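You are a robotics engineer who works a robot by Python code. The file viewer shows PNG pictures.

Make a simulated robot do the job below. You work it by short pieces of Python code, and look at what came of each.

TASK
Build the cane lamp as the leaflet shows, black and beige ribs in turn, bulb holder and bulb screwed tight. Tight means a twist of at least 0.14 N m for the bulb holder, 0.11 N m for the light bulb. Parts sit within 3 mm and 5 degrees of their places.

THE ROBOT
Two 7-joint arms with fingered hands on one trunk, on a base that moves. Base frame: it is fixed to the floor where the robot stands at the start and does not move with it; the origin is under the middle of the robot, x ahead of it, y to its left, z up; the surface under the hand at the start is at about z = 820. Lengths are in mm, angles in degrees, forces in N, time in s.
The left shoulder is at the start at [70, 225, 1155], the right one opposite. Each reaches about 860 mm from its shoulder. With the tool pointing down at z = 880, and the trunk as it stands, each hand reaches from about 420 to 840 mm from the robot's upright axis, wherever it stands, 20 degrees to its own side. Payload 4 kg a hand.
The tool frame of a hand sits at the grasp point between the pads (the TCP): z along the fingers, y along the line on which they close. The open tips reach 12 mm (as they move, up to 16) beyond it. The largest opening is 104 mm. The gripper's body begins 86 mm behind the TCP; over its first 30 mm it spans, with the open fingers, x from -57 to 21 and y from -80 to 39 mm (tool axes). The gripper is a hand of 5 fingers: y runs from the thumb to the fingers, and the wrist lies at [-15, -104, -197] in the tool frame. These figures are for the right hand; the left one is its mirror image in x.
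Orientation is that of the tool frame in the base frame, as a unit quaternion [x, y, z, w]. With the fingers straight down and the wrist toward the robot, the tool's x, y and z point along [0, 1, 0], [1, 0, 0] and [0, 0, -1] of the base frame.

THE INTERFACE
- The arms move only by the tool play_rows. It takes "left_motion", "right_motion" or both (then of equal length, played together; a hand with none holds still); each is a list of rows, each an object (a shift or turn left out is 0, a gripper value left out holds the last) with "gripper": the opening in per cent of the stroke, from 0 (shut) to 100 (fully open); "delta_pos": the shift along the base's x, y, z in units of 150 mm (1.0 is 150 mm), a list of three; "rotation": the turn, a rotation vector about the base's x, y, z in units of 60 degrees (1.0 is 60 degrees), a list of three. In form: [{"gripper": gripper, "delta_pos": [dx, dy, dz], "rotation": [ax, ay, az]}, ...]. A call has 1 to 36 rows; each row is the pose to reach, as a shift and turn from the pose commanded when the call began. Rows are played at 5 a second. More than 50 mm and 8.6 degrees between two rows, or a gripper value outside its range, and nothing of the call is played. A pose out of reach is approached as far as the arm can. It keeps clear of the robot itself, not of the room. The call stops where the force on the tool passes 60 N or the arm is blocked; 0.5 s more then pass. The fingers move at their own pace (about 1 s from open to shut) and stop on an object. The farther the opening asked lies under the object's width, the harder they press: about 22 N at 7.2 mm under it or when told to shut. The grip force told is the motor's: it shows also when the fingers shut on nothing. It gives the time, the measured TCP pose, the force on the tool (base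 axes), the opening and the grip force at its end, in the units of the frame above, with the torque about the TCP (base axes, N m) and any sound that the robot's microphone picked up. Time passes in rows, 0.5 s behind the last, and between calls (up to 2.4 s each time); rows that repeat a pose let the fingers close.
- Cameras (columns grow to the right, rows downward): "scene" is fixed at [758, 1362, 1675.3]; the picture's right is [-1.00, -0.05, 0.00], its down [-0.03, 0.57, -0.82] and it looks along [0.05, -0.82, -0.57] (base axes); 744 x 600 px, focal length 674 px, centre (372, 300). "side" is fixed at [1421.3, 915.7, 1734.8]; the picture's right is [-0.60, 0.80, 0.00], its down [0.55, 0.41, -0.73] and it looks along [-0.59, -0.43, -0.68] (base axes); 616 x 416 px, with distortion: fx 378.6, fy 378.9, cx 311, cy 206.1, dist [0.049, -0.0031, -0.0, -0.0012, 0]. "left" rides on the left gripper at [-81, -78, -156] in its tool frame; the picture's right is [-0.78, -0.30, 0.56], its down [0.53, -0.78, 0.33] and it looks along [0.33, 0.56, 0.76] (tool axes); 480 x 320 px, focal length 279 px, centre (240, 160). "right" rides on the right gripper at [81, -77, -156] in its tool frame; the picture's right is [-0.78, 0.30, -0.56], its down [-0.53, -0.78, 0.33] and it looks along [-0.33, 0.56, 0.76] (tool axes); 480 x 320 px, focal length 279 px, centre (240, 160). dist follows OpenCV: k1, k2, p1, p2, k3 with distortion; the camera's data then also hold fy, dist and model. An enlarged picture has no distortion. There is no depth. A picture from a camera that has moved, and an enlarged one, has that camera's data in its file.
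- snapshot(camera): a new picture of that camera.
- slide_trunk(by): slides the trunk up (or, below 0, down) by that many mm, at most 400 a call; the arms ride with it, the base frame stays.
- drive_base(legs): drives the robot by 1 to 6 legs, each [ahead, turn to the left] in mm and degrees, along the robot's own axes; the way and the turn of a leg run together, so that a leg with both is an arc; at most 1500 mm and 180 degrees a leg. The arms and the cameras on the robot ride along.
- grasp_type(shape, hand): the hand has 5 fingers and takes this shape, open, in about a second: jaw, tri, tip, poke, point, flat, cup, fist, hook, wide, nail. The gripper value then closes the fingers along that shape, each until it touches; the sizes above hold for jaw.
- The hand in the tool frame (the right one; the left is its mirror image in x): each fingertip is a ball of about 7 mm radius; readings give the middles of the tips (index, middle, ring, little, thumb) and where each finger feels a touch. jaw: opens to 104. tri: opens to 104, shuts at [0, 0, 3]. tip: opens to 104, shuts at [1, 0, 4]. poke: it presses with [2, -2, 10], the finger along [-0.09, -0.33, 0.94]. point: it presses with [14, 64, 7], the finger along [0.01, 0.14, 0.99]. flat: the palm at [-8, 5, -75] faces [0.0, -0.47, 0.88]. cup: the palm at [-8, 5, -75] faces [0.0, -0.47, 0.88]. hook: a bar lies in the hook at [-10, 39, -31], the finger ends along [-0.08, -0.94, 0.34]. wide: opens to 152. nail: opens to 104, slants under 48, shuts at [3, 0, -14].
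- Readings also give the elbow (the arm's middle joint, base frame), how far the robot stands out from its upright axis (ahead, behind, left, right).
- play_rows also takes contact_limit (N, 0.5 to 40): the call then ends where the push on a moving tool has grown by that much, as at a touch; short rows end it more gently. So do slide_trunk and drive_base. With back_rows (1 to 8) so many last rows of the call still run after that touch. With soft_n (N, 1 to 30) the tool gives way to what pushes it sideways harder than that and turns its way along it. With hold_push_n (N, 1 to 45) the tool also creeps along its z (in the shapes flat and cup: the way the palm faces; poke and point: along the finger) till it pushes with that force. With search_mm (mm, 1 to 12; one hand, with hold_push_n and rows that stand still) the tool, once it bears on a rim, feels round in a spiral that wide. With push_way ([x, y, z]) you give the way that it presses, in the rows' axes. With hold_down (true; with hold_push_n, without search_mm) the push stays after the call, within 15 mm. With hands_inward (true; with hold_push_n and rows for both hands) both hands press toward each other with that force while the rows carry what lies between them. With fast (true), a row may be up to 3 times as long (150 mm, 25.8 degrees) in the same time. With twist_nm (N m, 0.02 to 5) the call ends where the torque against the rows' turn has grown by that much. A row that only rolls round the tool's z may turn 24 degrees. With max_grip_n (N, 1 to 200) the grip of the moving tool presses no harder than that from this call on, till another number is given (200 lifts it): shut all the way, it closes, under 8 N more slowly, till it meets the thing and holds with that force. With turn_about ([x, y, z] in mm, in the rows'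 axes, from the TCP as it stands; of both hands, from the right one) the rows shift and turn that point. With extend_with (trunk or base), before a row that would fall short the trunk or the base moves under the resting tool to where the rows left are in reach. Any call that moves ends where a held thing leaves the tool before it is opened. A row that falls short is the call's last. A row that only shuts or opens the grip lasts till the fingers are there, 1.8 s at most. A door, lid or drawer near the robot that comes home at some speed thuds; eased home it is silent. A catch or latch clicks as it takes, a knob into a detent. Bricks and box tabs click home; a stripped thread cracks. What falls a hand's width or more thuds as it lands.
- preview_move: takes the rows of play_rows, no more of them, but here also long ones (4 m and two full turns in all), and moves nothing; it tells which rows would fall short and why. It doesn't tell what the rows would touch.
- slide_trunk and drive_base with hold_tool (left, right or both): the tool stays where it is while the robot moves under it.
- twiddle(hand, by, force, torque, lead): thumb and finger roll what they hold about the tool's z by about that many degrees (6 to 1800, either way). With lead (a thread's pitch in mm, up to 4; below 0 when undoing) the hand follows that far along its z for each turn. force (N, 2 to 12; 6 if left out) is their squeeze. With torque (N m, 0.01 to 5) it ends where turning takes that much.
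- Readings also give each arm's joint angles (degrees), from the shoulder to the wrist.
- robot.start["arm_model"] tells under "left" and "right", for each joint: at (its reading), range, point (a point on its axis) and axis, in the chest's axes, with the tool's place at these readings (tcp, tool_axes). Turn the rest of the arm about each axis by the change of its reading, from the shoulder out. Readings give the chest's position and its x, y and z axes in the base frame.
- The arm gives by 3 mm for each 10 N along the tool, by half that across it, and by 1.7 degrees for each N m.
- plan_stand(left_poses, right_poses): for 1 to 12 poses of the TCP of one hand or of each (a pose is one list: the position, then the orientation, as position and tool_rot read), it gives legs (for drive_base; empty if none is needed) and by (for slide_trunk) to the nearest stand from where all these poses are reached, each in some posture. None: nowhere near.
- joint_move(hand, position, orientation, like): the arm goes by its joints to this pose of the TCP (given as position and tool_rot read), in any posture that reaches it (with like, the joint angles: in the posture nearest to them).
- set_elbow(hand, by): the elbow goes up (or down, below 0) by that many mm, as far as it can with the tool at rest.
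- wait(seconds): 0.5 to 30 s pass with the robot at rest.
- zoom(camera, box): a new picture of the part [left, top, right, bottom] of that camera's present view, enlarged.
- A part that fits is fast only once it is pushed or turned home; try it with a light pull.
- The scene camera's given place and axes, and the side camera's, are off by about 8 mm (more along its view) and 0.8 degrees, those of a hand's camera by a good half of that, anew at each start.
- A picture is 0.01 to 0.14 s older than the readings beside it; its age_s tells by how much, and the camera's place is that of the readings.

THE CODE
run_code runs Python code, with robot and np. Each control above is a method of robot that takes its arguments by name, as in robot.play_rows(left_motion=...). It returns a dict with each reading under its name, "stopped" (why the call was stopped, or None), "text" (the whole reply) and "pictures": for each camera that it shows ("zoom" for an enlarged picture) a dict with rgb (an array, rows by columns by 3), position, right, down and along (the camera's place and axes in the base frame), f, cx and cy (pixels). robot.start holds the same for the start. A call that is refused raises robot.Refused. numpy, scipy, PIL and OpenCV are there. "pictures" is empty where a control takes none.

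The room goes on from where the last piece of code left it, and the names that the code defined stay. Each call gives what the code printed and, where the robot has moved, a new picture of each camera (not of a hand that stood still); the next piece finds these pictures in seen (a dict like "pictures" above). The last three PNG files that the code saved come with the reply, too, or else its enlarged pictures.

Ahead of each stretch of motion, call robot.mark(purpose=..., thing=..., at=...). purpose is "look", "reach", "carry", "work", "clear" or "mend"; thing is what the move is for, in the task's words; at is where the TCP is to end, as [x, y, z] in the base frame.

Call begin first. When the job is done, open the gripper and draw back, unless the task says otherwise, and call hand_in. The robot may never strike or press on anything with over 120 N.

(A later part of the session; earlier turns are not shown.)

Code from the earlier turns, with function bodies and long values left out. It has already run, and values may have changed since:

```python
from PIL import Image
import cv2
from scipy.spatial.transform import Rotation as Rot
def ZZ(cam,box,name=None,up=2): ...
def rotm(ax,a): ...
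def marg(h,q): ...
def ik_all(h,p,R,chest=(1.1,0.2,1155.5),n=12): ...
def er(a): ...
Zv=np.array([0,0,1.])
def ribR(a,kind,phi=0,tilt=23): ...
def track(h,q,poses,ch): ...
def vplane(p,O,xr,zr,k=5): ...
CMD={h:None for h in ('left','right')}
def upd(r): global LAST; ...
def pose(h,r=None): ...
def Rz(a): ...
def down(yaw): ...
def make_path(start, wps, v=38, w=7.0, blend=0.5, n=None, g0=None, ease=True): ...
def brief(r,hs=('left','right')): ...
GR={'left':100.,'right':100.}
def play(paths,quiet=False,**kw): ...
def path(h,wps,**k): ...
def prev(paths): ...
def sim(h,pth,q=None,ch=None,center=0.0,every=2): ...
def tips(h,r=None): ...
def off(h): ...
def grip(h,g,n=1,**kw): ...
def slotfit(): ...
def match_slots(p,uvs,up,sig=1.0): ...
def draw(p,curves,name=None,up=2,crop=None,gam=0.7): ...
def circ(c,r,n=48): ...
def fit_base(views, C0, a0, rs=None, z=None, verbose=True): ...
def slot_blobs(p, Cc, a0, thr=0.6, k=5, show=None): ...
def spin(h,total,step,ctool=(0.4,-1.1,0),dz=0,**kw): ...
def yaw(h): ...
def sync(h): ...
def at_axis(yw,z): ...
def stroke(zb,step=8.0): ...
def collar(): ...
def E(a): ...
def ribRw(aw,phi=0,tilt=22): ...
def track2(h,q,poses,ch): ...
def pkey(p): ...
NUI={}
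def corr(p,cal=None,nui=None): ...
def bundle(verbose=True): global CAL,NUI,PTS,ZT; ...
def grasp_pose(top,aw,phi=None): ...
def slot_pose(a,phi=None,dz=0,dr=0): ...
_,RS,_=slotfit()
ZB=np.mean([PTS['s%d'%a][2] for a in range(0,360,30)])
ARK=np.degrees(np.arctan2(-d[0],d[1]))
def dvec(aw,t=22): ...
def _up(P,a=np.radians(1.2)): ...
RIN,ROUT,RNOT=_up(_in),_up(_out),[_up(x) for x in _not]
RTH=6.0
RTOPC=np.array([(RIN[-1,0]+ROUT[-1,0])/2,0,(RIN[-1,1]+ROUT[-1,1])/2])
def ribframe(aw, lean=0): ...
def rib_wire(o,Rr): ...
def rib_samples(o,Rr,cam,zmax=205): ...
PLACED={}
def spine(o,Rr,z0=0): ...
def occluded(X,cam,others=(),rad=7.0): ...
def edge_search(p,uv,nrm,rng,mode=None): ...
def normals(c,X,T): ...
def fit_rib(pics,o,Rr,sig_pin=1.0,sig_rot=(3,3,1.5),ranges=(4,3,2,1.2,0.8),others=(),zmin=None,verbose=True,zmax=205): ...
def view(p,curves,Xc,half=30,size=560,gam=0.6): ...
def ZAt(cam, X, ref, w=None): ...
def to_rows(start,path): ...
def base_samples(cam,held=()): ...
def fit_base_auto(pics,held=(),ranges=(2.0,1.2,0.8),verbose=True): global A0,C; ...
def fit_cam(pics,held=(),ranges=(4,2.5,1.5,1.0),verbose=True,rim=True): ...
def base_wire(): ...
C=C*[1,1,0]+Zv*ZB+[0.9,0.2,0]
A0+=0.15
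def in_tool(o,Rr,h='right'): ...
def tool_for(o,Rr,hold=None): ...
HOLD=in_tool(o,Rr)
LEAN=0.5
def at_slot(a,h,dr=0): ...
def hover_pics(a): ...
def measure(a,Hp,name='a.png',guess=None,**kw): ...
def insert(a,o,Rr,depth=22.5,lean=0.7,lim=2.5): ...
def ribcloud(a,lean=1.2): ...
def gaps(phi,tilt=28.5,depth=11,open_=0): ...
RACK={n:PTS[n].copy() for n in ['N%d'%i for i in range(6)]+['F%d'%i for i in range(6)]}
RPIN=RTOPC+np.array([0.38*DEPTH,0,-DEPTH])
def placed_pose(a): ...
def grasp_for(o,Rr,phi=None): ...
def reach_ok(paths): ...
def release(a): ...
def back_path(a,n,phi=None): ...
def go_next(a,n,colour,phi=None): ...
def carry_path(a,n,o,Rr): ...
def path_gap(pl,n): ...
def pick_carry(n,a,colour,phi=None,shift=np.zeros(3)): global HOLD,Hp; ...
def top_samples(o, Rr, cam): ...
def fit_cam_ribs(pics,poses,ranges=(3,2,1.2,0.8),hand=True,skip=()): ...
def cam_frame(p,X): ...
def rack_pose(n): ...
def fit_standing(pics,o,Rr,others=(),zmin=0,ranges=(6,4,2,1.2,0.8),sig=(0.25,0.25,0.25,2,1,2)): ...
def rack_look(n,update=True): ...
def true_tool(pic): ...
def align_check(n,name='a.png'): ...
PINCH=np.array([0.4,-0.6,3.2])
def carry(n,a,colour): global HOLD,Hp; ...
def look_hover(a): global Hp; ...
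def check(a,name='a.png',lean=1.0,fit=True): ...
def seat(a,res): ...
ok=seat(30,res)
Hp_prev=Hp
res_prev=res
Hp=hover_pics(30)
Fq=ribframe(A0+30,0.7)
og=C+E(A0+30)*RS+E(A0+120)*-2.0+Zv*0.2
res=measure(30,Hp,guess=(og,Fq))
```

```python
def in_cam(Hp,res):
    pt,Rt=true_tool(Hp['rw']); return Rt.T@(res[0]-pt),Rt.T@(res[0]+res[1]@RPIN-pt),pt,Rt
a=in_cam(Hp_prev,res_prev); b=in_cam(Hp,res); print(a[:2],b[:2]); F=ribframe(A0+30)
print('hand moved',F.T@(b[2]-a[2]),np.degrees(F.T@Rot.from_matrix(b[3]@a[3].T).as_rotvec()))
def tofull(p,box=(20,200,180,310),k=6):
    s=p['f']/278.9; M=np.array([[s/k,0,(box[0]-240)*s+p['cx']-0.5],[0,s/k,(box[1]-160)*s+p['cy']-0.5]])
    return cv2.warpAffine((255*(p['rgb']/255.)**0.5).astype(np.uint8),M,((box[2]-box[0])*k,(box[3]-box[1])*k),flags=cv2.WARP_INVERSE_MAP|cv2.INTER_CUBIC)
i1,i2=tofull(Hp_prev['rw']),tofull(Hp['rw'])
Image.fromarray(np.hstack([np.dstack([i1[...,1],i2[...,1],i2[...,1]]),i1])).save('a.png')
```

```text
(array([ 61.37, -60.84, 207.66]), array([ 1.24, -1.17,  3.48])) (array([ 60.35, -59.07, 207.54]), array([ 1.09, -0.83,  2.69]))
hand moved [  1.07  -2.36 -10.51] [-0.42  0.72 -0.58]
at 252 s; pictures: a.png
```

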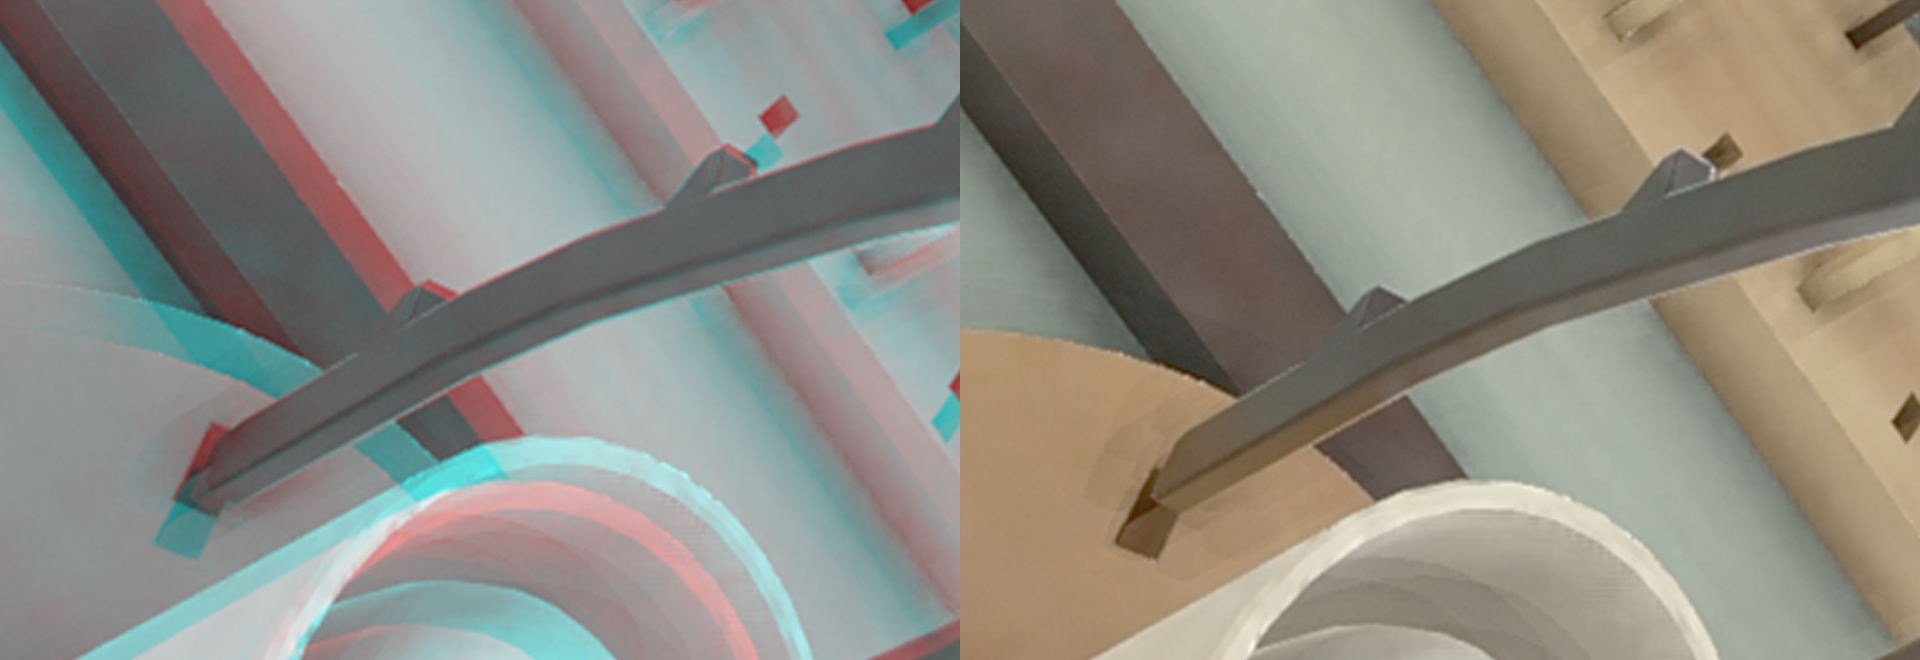

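```python
def rib_now(res0,cmd0):
    # where the rib should be now if it kept its place in the hand
    Rd=CMD['right'][1]@cmd0[1].T
    return CMD['right'][0]+Rd@(res0[0]-cmd0[0]),Rd@res0[1]
def low_hover(a,res,h=3.0,rot=True,lean=0.8):
    global Hp
    cmd0=CMD['right']; p,R=cmd0; hold=(R.T@(res[0]-p),R.T@res[1]); X=C+E(A0+a)*RS
    t1=tool_for(X+Zv*h,ribframe(A0+a,lean) if rot else res[1],hold)
    r=play({'right':make_path(cmd0,[t1],n=4)},quiet=True)
    Hp=hover_pics(a)
    return measure(a,Hp,guess=rib_now(res,cmd0))
robot.mark(purpose='mend',thing='black rib',at=[466,-236,1054])
p0,R=CMD['right']; cmd0=CMD['right']; dlt=C+E(A0+30)*RS-res[0]; dlt[2]=0
r=play({'right':[(p0+Zv*2,R,None),(p0+Zv*3+dlt*0.6,R,None),(p0+Zv*3+dlt,R,None)]})
Hp=hover_pics(30); res=measure(30,Hp,guess=rib_now(res,cmd0))
```

```text
t252.4 right [ 463.8 -237.8 1075.8] err [-0.66 -1.36 -0.1 ] [-0.06  0.17  0.14] F [0.3, -0.5, 0.1] M [0.03, 0.0, -0.02] w 7.5 gf 5.6 q [-12  43 -22 129 -14 -48  37] elb [  35 -446 1182]
    right_touch: [[0.9, 5.9, 4.4], -, -, -, [0.2, -6.9, 3.1]]
    right joints allow a turn about the tool's z of: [70.0, -280.0]
base [ 428.66 -250.04  853.32] -12.488793999247958 moved [-0.01 -0.02 -0.  ] res 0.13 [153, 152]
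cam [-0.17 -0.55 -0.18  0.07 -0.04  0.03] res 0.11 [40, 25]
rib fit [-0.3  -0.19 -1.07  0.2   0.57 -0.99] med res 0.09 [101, 114, 112, 61, 58]
foot rel slot (radial,tang,h) [-2.49  0.04  2.03] rot(roll,lean out,yaw) [-0.33 -0.42 -0.54]
at 252 s; pictures: scene, side, a.png
```

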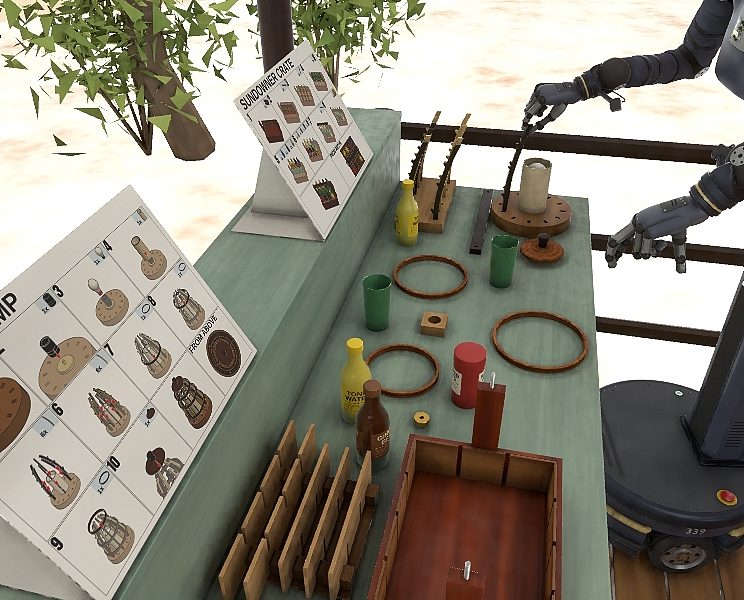

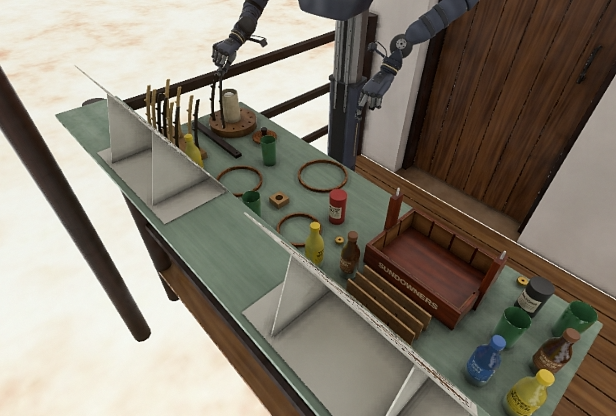

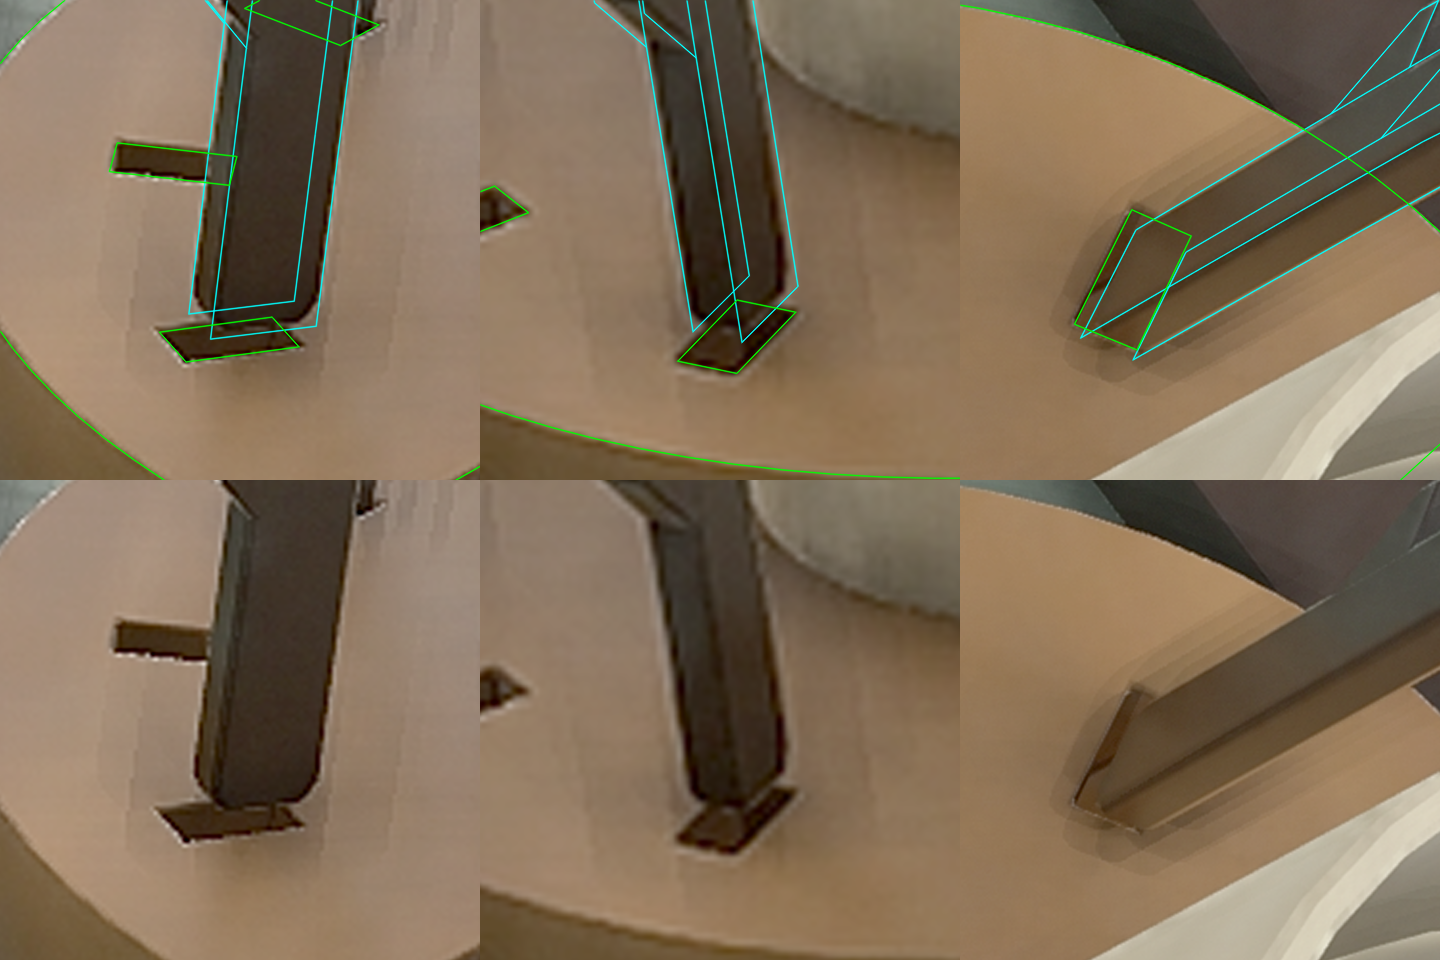

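```python
def insert(a,o,Rr,depth=22.0,lean=0.8,lim=2.5):
    p,R=CMD['right']; X=C+E(A0+a)*RS; d1=X-o; h0=o[2]-ZB; d1[2]=0
    F=ribframe(A0+a,lean); d2=(X+F@RPIN)-(o+Rr@RPIN); d2[2]=0
    dn=d2-d1; dn*=min(1,5/max(np.linalg.norm(dn),1e-6))
    pl=[(p+d1*0.7-Zv*0.2,R,None),(p+d1-Zv*max(0.4,h0-2.2),R,None)]
    for h in np.concatenate([[1.0,0,-1.2,-2.8,-5],np.arange(-8,-17.1,-3.),np.arange(-18.5,-depth-0.1,-1.2)]):
        pl.append((p+d1+dn*np.clip((-h-4)/12,0,1)+Zv*(h-h0),R,None))
    z0=pose('right')[0][2]
    r=play({'right':pl},contact_limit=lim)
    print('went down %.1f needed %.1f'%(z0-pose('right')[0][2],h0+19))
    return r
robot.mark(purpose='carry',thing='black rib',at=[466,-236,1054])
ok=seat(30,res); print(ok)
```

```text
STOPPED: stopped in row 15 (right hand): the force on the tool changed by as much as was asked; the commanded pose now lies on the row's line, as far along as the tool got
t256.3 right [ 466.  -237.7 1052.1] err [0. 0. 0.] [0. 0. 0.] F [-0.9, 0.6, 1.1] M [0.0, 0.03, -0.02] w 7.9 gf 5.7 q [-13  41 -22 126 -17 -44  38] elb [  29 -438 1177]
    right_touch: [[0.2, 6.9, 4.0], -, -, -, [-0.3, -5.0, 3.9]]
    right joints allow a turn about the tool's z of: [60.0, -280.0]
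    stopped in row 15 (right hand): the force on the tool changed by as much as was asked; the commanded pose now lies on the row's line, as far along as the tool got
went down 23.7 needed 21.0
True
at 256 s; pictures: scene, right, side, a.png
```

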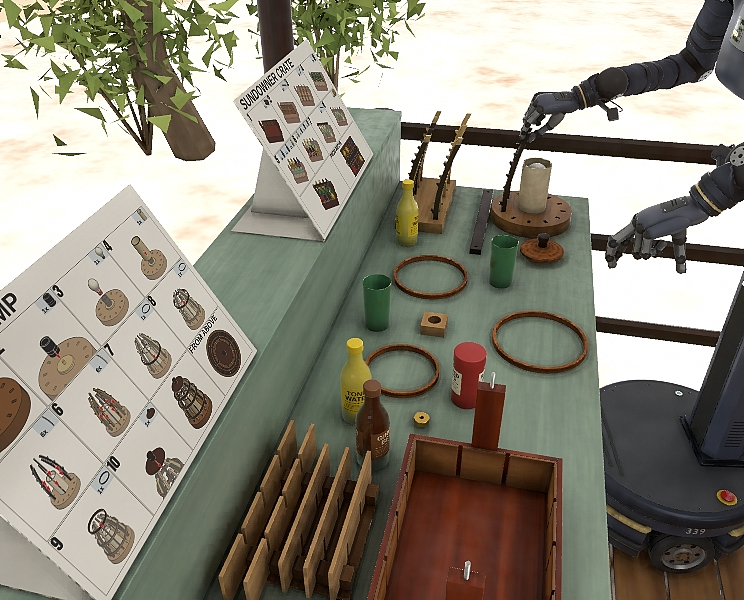

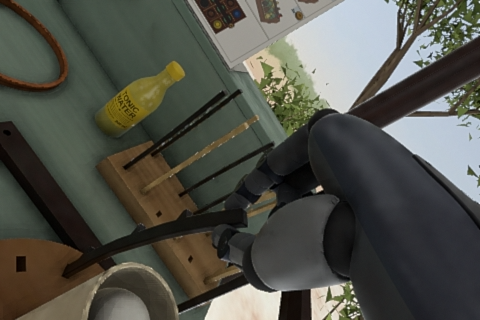

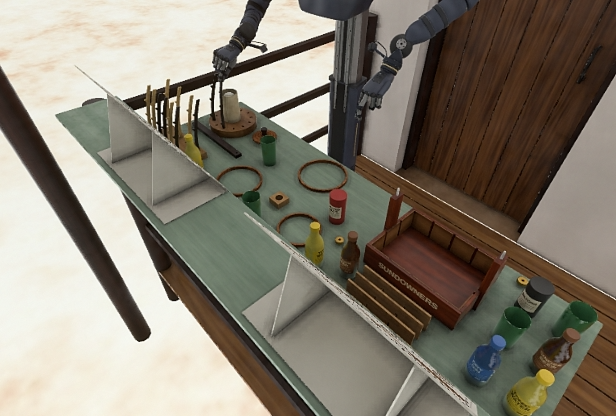

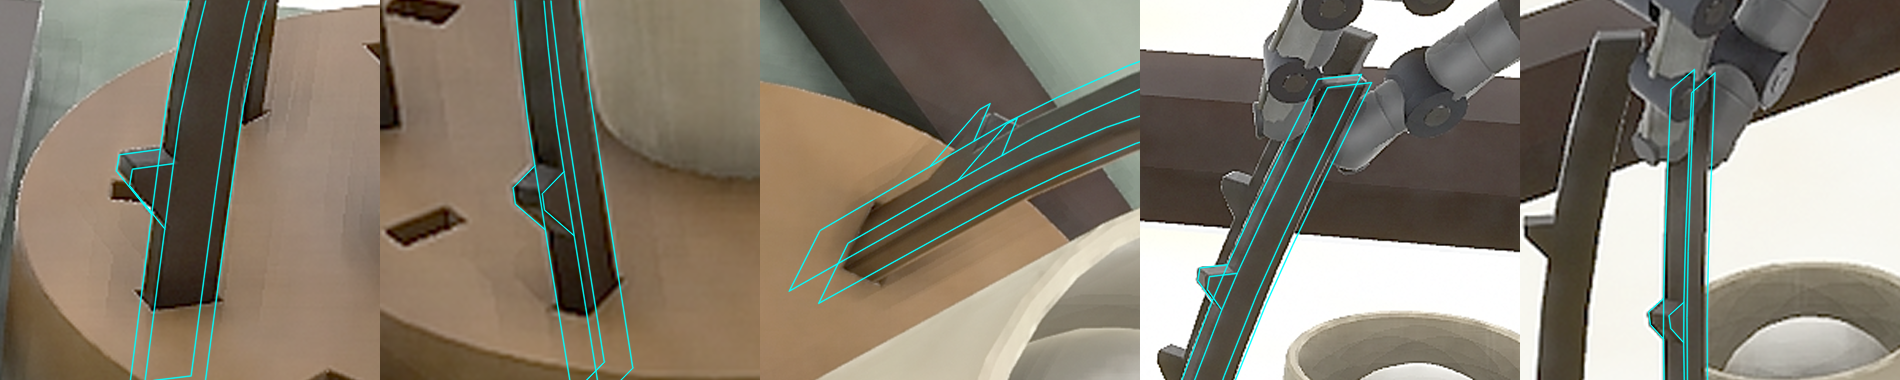

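```python
PLACED[30]='black'
HOV=6.5
_src=None
def carry_path(a,n,o,Rr):
    ex,ey=E(ARK),E(ARK+90)
    w=[tool_for(o+Zv*34,Rr)]
    rel=o-C; lat=rel@ey
    out=C*[1,1,0]+ex*185+ey*lat+Zv*(ZB+32)
    w.append(tool_for(o*[1,1,0]-ex*12+Zv*(ZB+30),Rr)); w.append(tool_for(out,Rr))
    pol=np.degrees(np.arctan2(lat,185))+ARK-A0
    sg=np.sign(a-pol); angs=[]
    b=pol+sg*28
    while sg*(a-b)>14: angs.append(b); b+=sg*30
    for i,b in enumerate(angs):
        yw=b if (i>0 or abs(b)<20) else b*0.75
        w.append(tool_for(C+E(A0+b)*(RS+(52 if i==0 else 38))+Zv*32,ribframe(A0+yw,LEAN)))
    w+=[at_slot(a,27,24),at_slot(a,HOV)]
    lift=[(CMD['right'][0]+(w[0][0]-CMD['right'][0])*u,w[0][1],None) for u in (0.08,0.27,0.5,0.75)]
    rest=make_path((lift[-1][0],lift[-1][1]),w[1:],v=24,w=7.6,blend=0.48)
    return lift+rest
def back_path(a,n,phi=None):
    p0,R0_=CMD['right']; pg,Rg=grasp_for(*rack_pose(n),phi); pre=pg-dvec(ARK)*34
    up1=p0-dvec(A0+a,15)*38; up2=up1+Zv*22; hi=pre-dvec(ARK)*10+Zv*22; hi[2]=max(hi[2],up2[2]-8)
    w=[(up1,R0_),(up2,R0_)]
    k=int(abs(a)//50)
    for i in range(1,k+1):
        u=i/(k+1); w.append((up2+(hi-up2)*u**1.5,Rz(-(a+A0-ARK)*u)@R0_))
    w+=[(hi,Rg),(pre,Rg)]
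    pl=path('right',w,v=28,w=7.8,blend=0.45)
    return [(p,R,17. if i<4 else 30.) for i,(p,R,_) in enumerate(pl)]
def go_next(a,n,colour,phi=None):
    r=release(a)
    pg,Rg=grasp_for(*rack_pose(n),phi)
    robot.mark(purpose='reach',thing=colour+' rib',at=[float(x) for x in pg])
    pl=back_path(a,n,phi)
    if not reach_ok({'right':pl}): return None
    r=play({'right':pl})
    if r.get('stopped'): return None
    return take(n,phi)
def take(n,phi=None):
    d,im,wide=rack_look(n); Image.fromarray(im).save('b.png')
    if np.linalg.norm(d)>3: print('RIB NOT WHERE EXPECTED'); return None
    pt,Rt=true_tool(wide); co=pt-CMD['right'][0]; print('true-cmd',co,'reading-cmd',off('right'))
    if np.linalg.norm(co-off('right'))>3: print('CAMERA FIT DOUBTFUL'); return None
    pg,Rg=grasp_for(*rack_pose(n),phi); pg=pg-co
    r=play({'right':path('right',[(pg-dvec(ARK)*16,Rg),(pg,Rg)],v=11)},quiet=True)
    rel=align_check(n,'c.png'); tg=Rg.T@E(ARK+90); e=(rel-PINCH)@tg
    if abs(e)>2.5: print('OFF'); return None
    pl=[]
    if abs(e)>0.7: pg=pg+E(ARK+90)*e; pl=[(pg,Rg,GR['right'])]
    r=play({'right':pl+[(pg,Rg,0.)]},max_grip_n=6,quiet=True); t=r.get('right_touch'); print('touch',t,'w',r['right_grip_width'])
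    if not t or t[0] is None or t[4] is None or not (9<t[0][1]-t[4][1]<15): print('BAD GRIP'); return None
    return True
res=None
if go_next(30,'N0','black'): res=carry('N0',90,'black')
```

```text
t260.5 right [ 628.8 -180.2 1080.5] err [ 1.24 -1.43  2.23] [-0.12 -0.05  0.04] F [0.0, -0.2, 0.3] M [0.0, 0.0, -0.02] w 29.8 gf 0.0 q [ 21  12 -33  96 -34 -69  46] elb [ 197 -284 1131]
    right joints allow a turn about the tool's z of: [50.0, -250.0]
N0 cam [-1.67 -0.36  0.21  0.04  0.08 -0.04] | pinch point off by (radial,tang,z) [-0.71  0.51  0.14] [-0.86  1.38  0.07  0.52  0.11 -1.8 ]
true-cmd [ 0.11 -2.87  2.22] reading-cmd [ 1.24 -1.43  2.23]
rib pinch point in true tool [-0.24 -0.64  3.16] sideways error -0.61 reading says -1.10
touch [[1.1, 4.9, 4.3], None, None, None, [0.2, -7.4, 3.4]] w 7.3
rows 23 gaps (np.float64(40.60070756334069), np.float64(33.958776790306445))
t269.3 right [ 437.8 -212.2 1081.2] err [ 0.99 -0.76  0.88] [ 0.12 -0.1   0.05] F [-0.1, 0.9, 0.2] M [0.01, 0.01, 0.04] w 7.3 gf 5.8 q [  85   72 -128  108   13   25   32] elb [ 183 -534 1408]
    right_touch: [[1.0, 4.1, 4.1], -, -, -, [0.8, -8.2, 3.0]]
    right joints allow a turn about the tool's z of: [20.0, -230.0]
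rib fit [ 8.57 -0.16 -0.16  0.92  1.77  3.92] med res 0.11 [81]
base [ 428.63 -250.02  853.32] -12.489237328990356 moved [-0.03  0.03 -0.  ] res 0.13 [145, 139]
cam [-0.98 -0.54 -2.4   0.41 -0.08  0.05] res 0.10 [45, 36]
rib fit [-7.62 -1.91 -2.07 -1.62 -1.15  1.36] med res 0.10 [109, 113, 84, 37, 49]
foot rel slot (radial,tang,h) [-3.99 -1.78  4.86] rot(roll,lean out,yaw) [-0.74 -0.08  5.34]
at 269 s; pictures: scene, right, side, b.png, c.png, a.png
```

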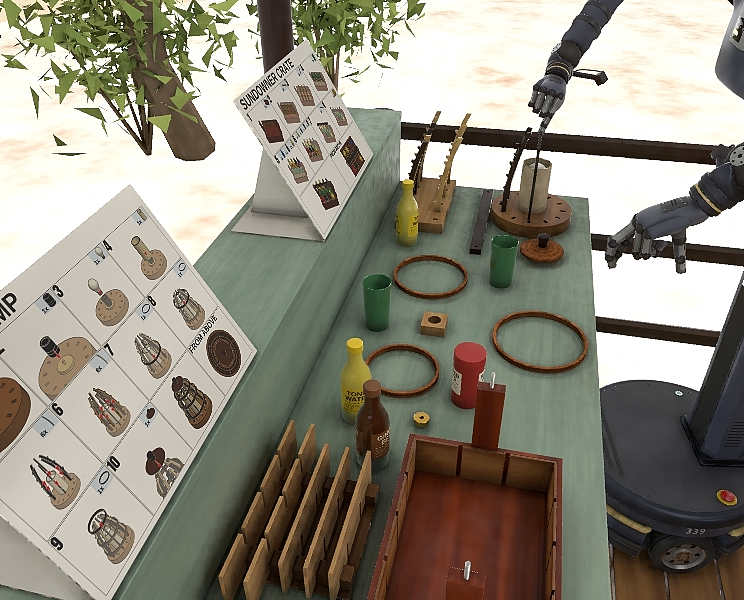

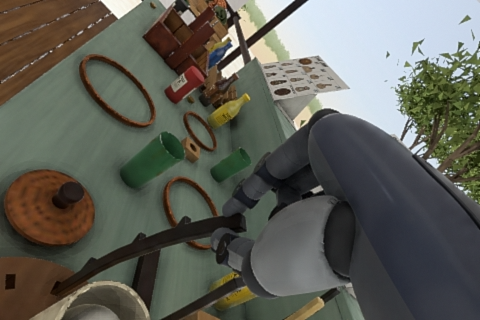

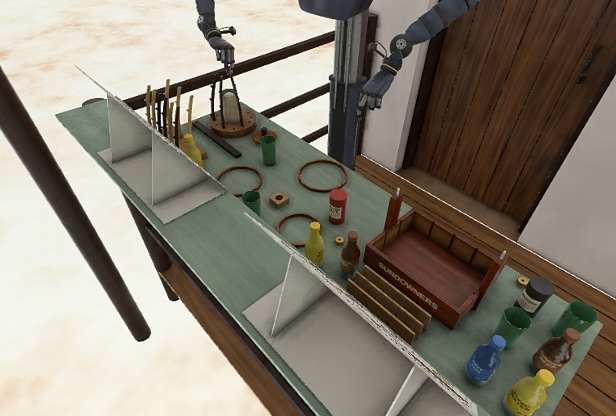

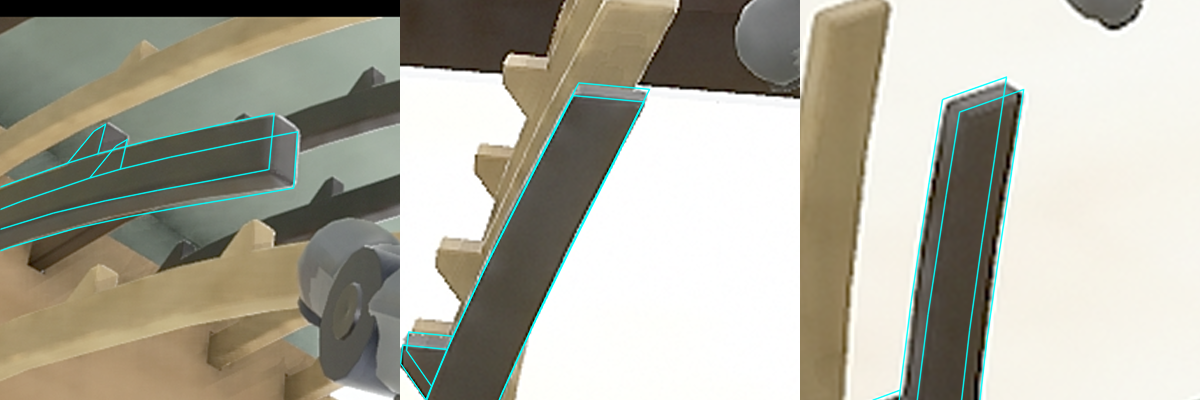

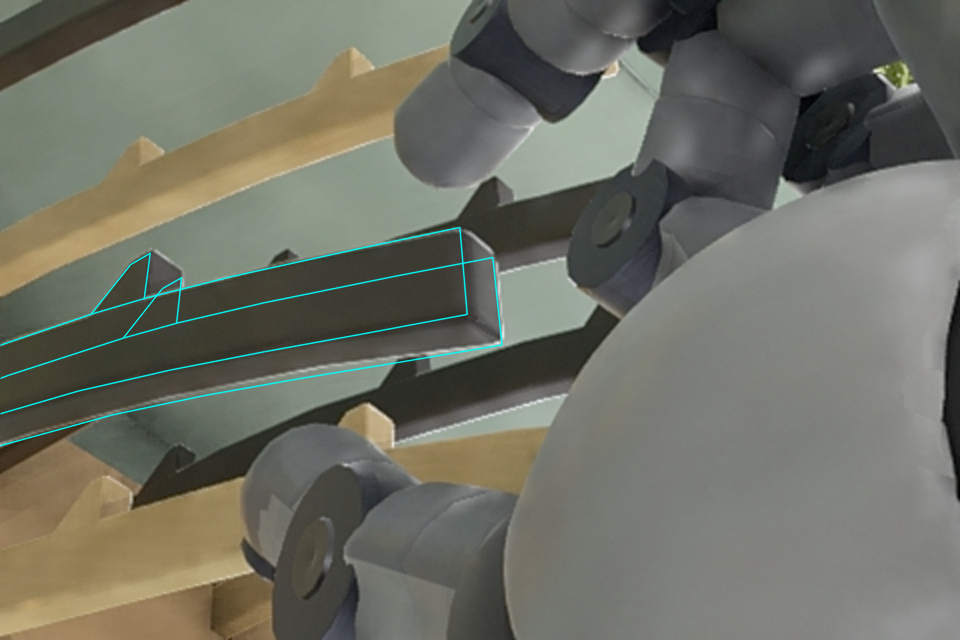

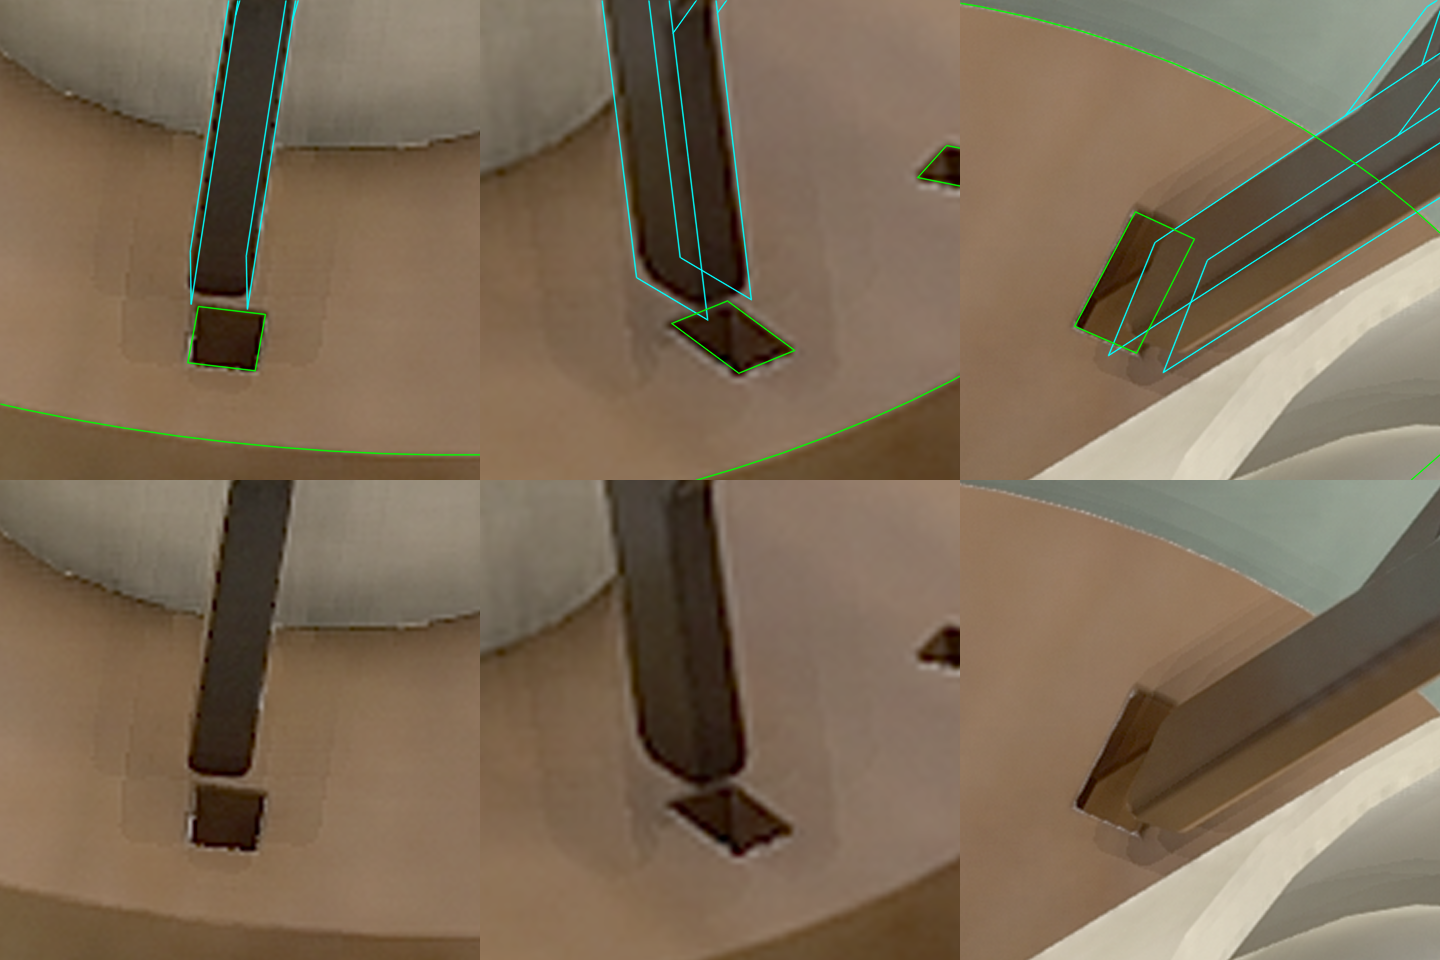

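```python
def rib_samples(o,Rr,cam,zmax=205):
    cl=Rr.T@(cam-o); s=np.sign(cl[1]); P=[];T=[]
    def add(p2,t2,n2):
        vis=n2@(cl[[0,2]]-p2)>0; y=(-s if vis else s)*(RTH/2-0.25)
        P.append([p2[0]-0.2*n2[0],y,p2[1]]); T.append([t2[0],0,t2[1]])
    zs=np.concatenate([np.arange(3.5,30,1.5),np.arange(30,zmax,4)])
    for prof,sg in ((RIN,-1),(ROUT,1)):
        for z in zs:
            if sg>0 and any(n[0,1]-6<z<n[2,1]+12 for n in RNOT): continue
            x=np.interp(z,prof[:,1],prof[:,0]); t=np.array([np.interp(z+2,prof[:,1],prof[:,0])-np.interp(z-2,prof[:,1],prof[:,0]),4]); t/=np.linalg.norm(t)
            add(np.array([x,z]),t,sg*np.array([t[1],-t[0]]))
    if abs(cl[1])>0.3*abs(cl[0]):
        for x in np.linspace(-3.2,3.2,8): P.append([x,s*(RTH/2-0.7),0.3]); T.append([1,0,0])
    if abs(cl[0])>0.5*abs(cl[1]):
        for y in np.linspace(-1.2,1.2,4): P.append([np.sign(cl[0])*4.3,y,0.15]); T.append([0,1,0])
    return np.array(P),np.array(T)
def look_hover(a):
    global Hp
    Hp=hover_pics(a); return measure(a,Hp,ranges=(6,4,2.5,1.5,1.0,0.8))
NUI.pop(pkey(Hp['rw']),None)
res=measure(90,Hp,ranges=(6,4,2.5,1.5,1.0,0.8))
```

```text
base [ 428.65 -250.04  853.32] -12.485257662091762 moved [ 0.02 -0.02  0.  ] res 0.13 [141, 127]
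cam [-1.   -0.29 -2.44  0.48 -0.09  0.03] res 0.09 [43, 33]
rib fit [-1.22 -2.44 -2.83 -0.02  0.44 -0.48] med res 0.17 [100, 113, 83, 36, 46]
foot rel slot (radial,tang,h) [-4.32 -1.11  4.35] rot(roll,lean out,yaw) [-0.09 -0.2  -0.43]
at 269 s; pictures: a.png
```

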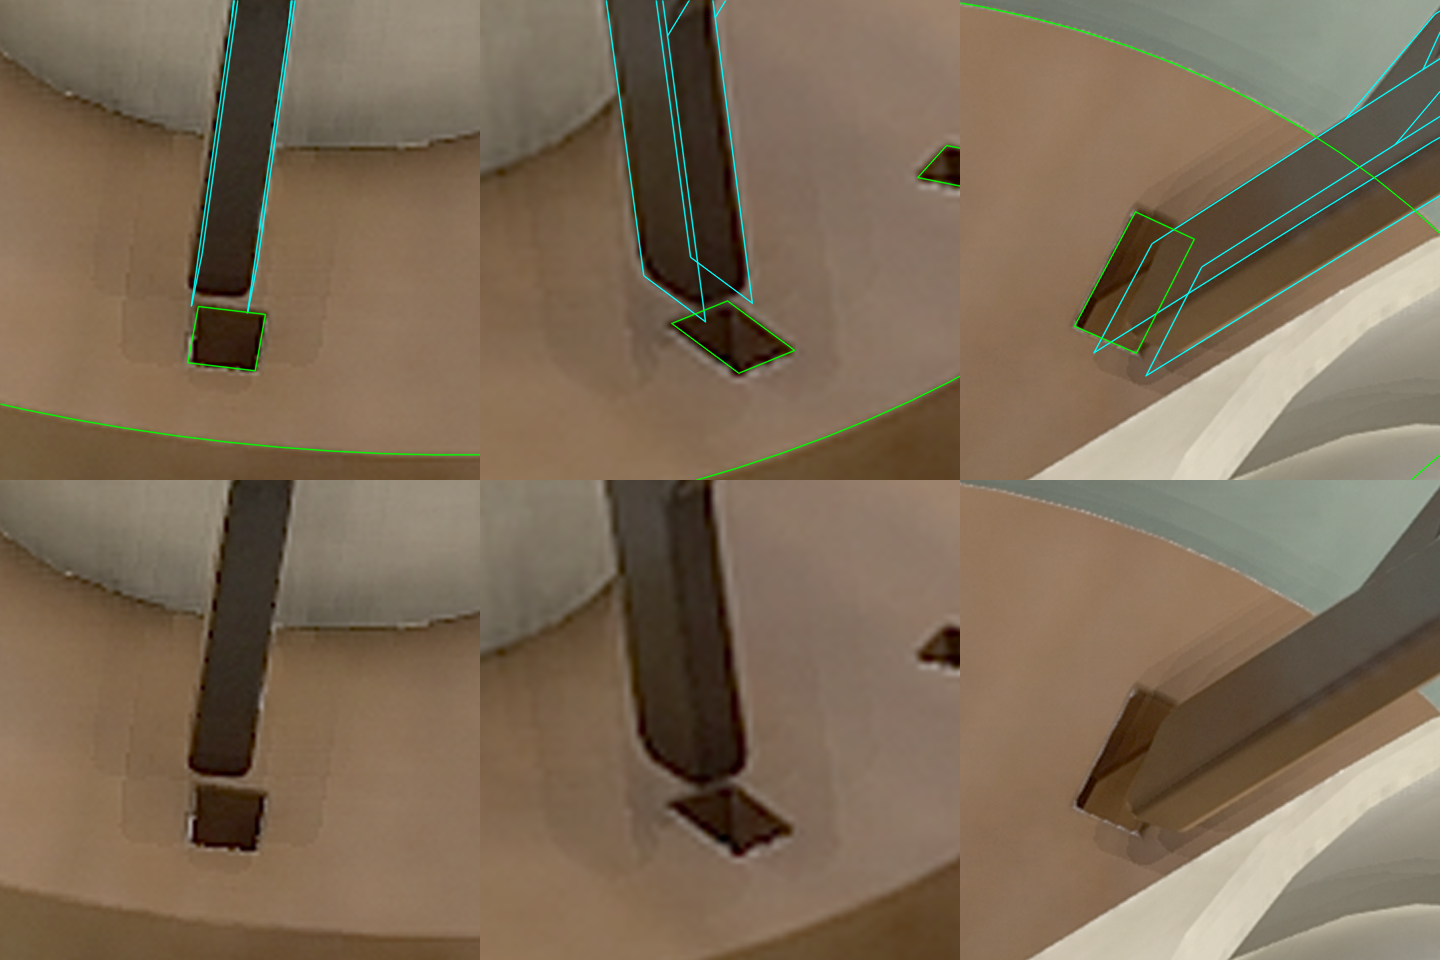

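```python
import inspect
def seat(a,res,depth=24,dr=0.4,dt=0.0):
    z0=pose('right')[0][2]; h0=res[0][2]-ZB
    o=res[0]-E(A0+a)*dr-E(A0+a+90)*dt
    r=insert(a,o,res[1],depth=depth); Hq=check(a)
    return (z0-pose('right')[0][2])>h0+16
robot.mark(purpose='carry',thing='black rib',at=[float(x) for x in CMD['right'][0]-Zv*24])
ok=seat(90,res,dt=0.2); print(ok)
if ok: PLACED[90]='black'
```

```text
STOPPED: stopped in row 8 (right hand): the force on the tool changed by as much as was asked; the commanded pose now lies on the row's line, as far along as the tool got
t271.3 right [ 436.9 -206.9 1075.2] err [0. 0. 0.] [0. 0. 0.] F [0.0, 0.0, 0.0] M [0.01, 0.0, 0.03] w 7.4 gf 5.8 q [  81   72 -124  108   12   24   32] elb [ 186 -533 1399]
    right_touch: [[1.8, 4.9, 3.5], -, -, -, [-0.1, -7.3, 2.5]]
    right joints allow a turn about the tool's z of: [20.0, -230.0]
    stopped in row 8 (right hand): the force on the tool changed by as much as was asked; the commanded pose now lies on the row's line, as far along as the tool got
went down 6.0 needed 23.3
False
at 271 s; pictures: scene, right, side, a.png
```

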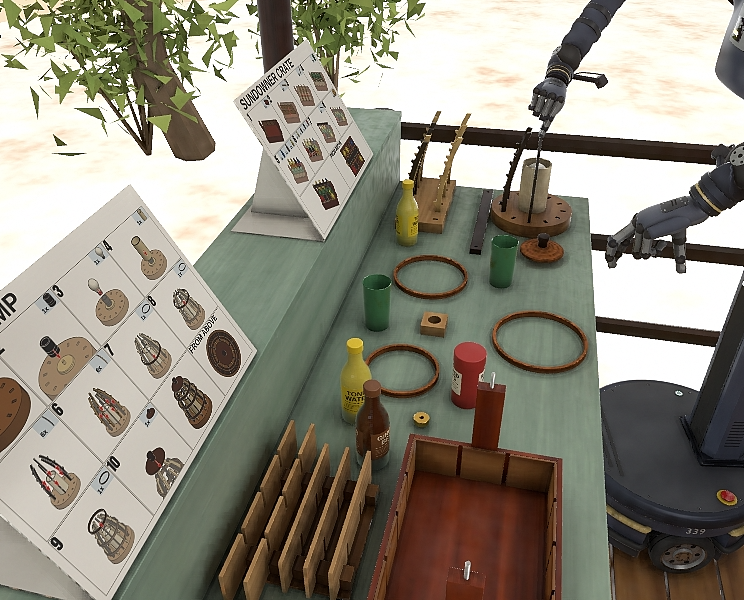

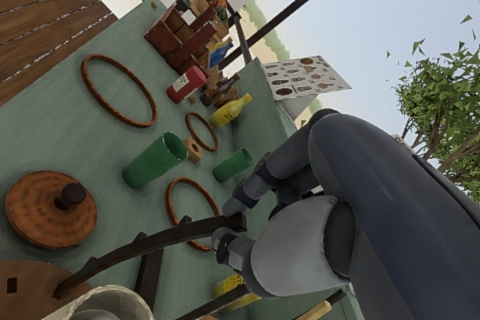

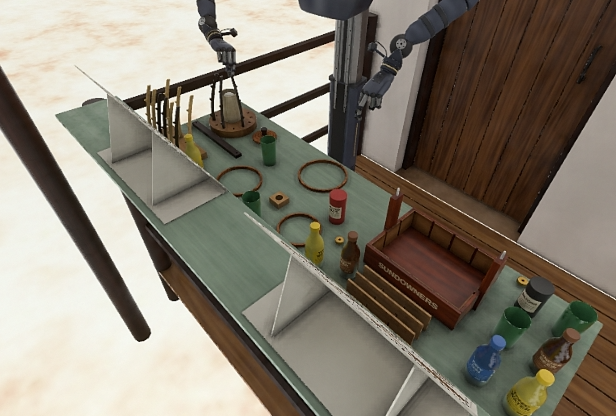

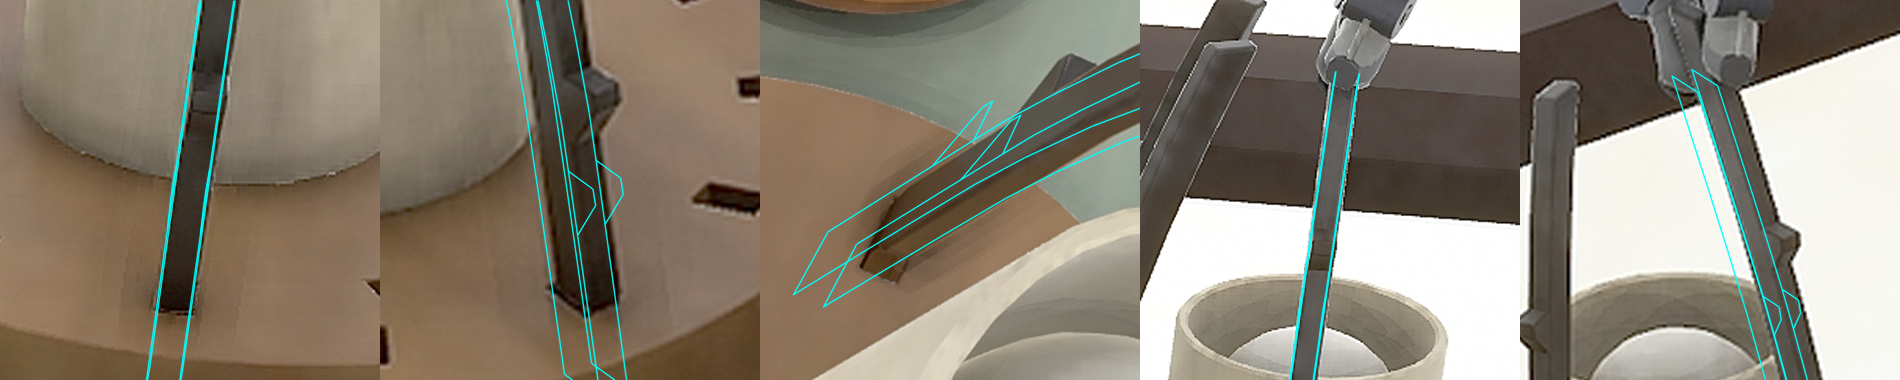

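```python
Hp=hover_pics(90)
X=C+E(A0+90)*RS
g=(X+Zv*0.0,res[1])
res2=measure(90,Hp,guess=g,ranges=(4,2.5,1.5,1.0,0.8))
print(CMD['right'][0],pose('right')[0])
```

```text
base [ 428.66 -250.06  853.32] -12.488706895329104 moved [ 0.01 -0.02 -0.  ] res 0.13 [136, 118]
cam [-0.18 -0.24 -0.41  0.32 -0.38  0.01] res 0.12 [37, 26]
rib fit [-0.49  0.21  0.27  0.08 -0.49 -0.26] med res 0.12 [98, 101, 99, 52, 44]
foot rel slot (radial,tang,h) [1.97 0.66 0.61] rot(roll,lean out,yaw) [-0.01 -0.69 -0.69]
[ 436.9 -206.9 1075.2] [ 436.9 -206.9 1075.2]
at 271 s; pictures: a.png
```

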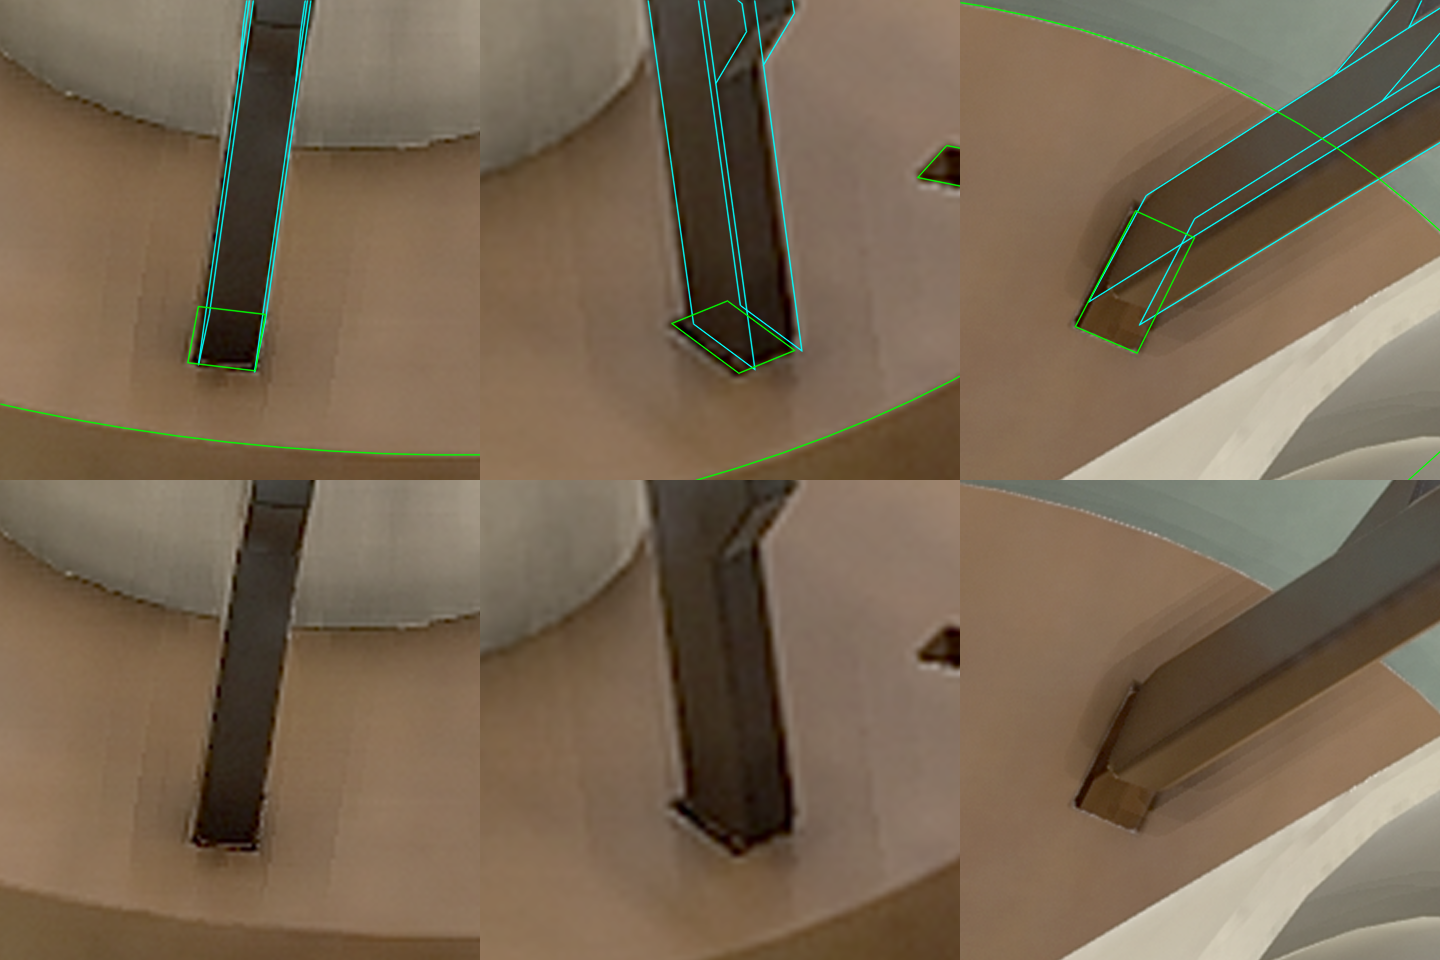

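```python
cmd0=CMD['right']; p,R=cmd0
tgt=p+Zv*2.5-E(A0+180)*0.65
robot.mark(purpose='mend',thing='black rib',at=[float(x) for x in tgt])
r=play({'right':[(p+Zv*1.8,R,None),(tgt,R,None)]},quiet=True)
Hp=hover_pics(90)
res=measure(90,Hp,guess=rib_now(res2,cmd0),ranges=(4,2.5,1.5,1.0,0.8))
print(pose('right')[0]-CMD['right'][0])
```

```text
base [ 428.67 -250.05  853.32] -12.493650034814092 moved [ 0.  0. -0.] res 0.13 [132, 117]
cam [-0.13 -0.27 -0.73  0.34 -0.04  0.  ] res 0.11 [39, 25]
rib fit [-0.22  0.97 -1.21 -0.32  0.96 -0.09] med res 0.13 [101, 110, 107, 60, 43]
foot rel slot (radial,tang,h) [-0.8  -0.78  1.25] rot(roll,lean out,yaw) [-0.32  0.28 -0.77]
[-0.23 -0.86 -0.7 ]
at 272 s; pictures: scene, side, a.png
```

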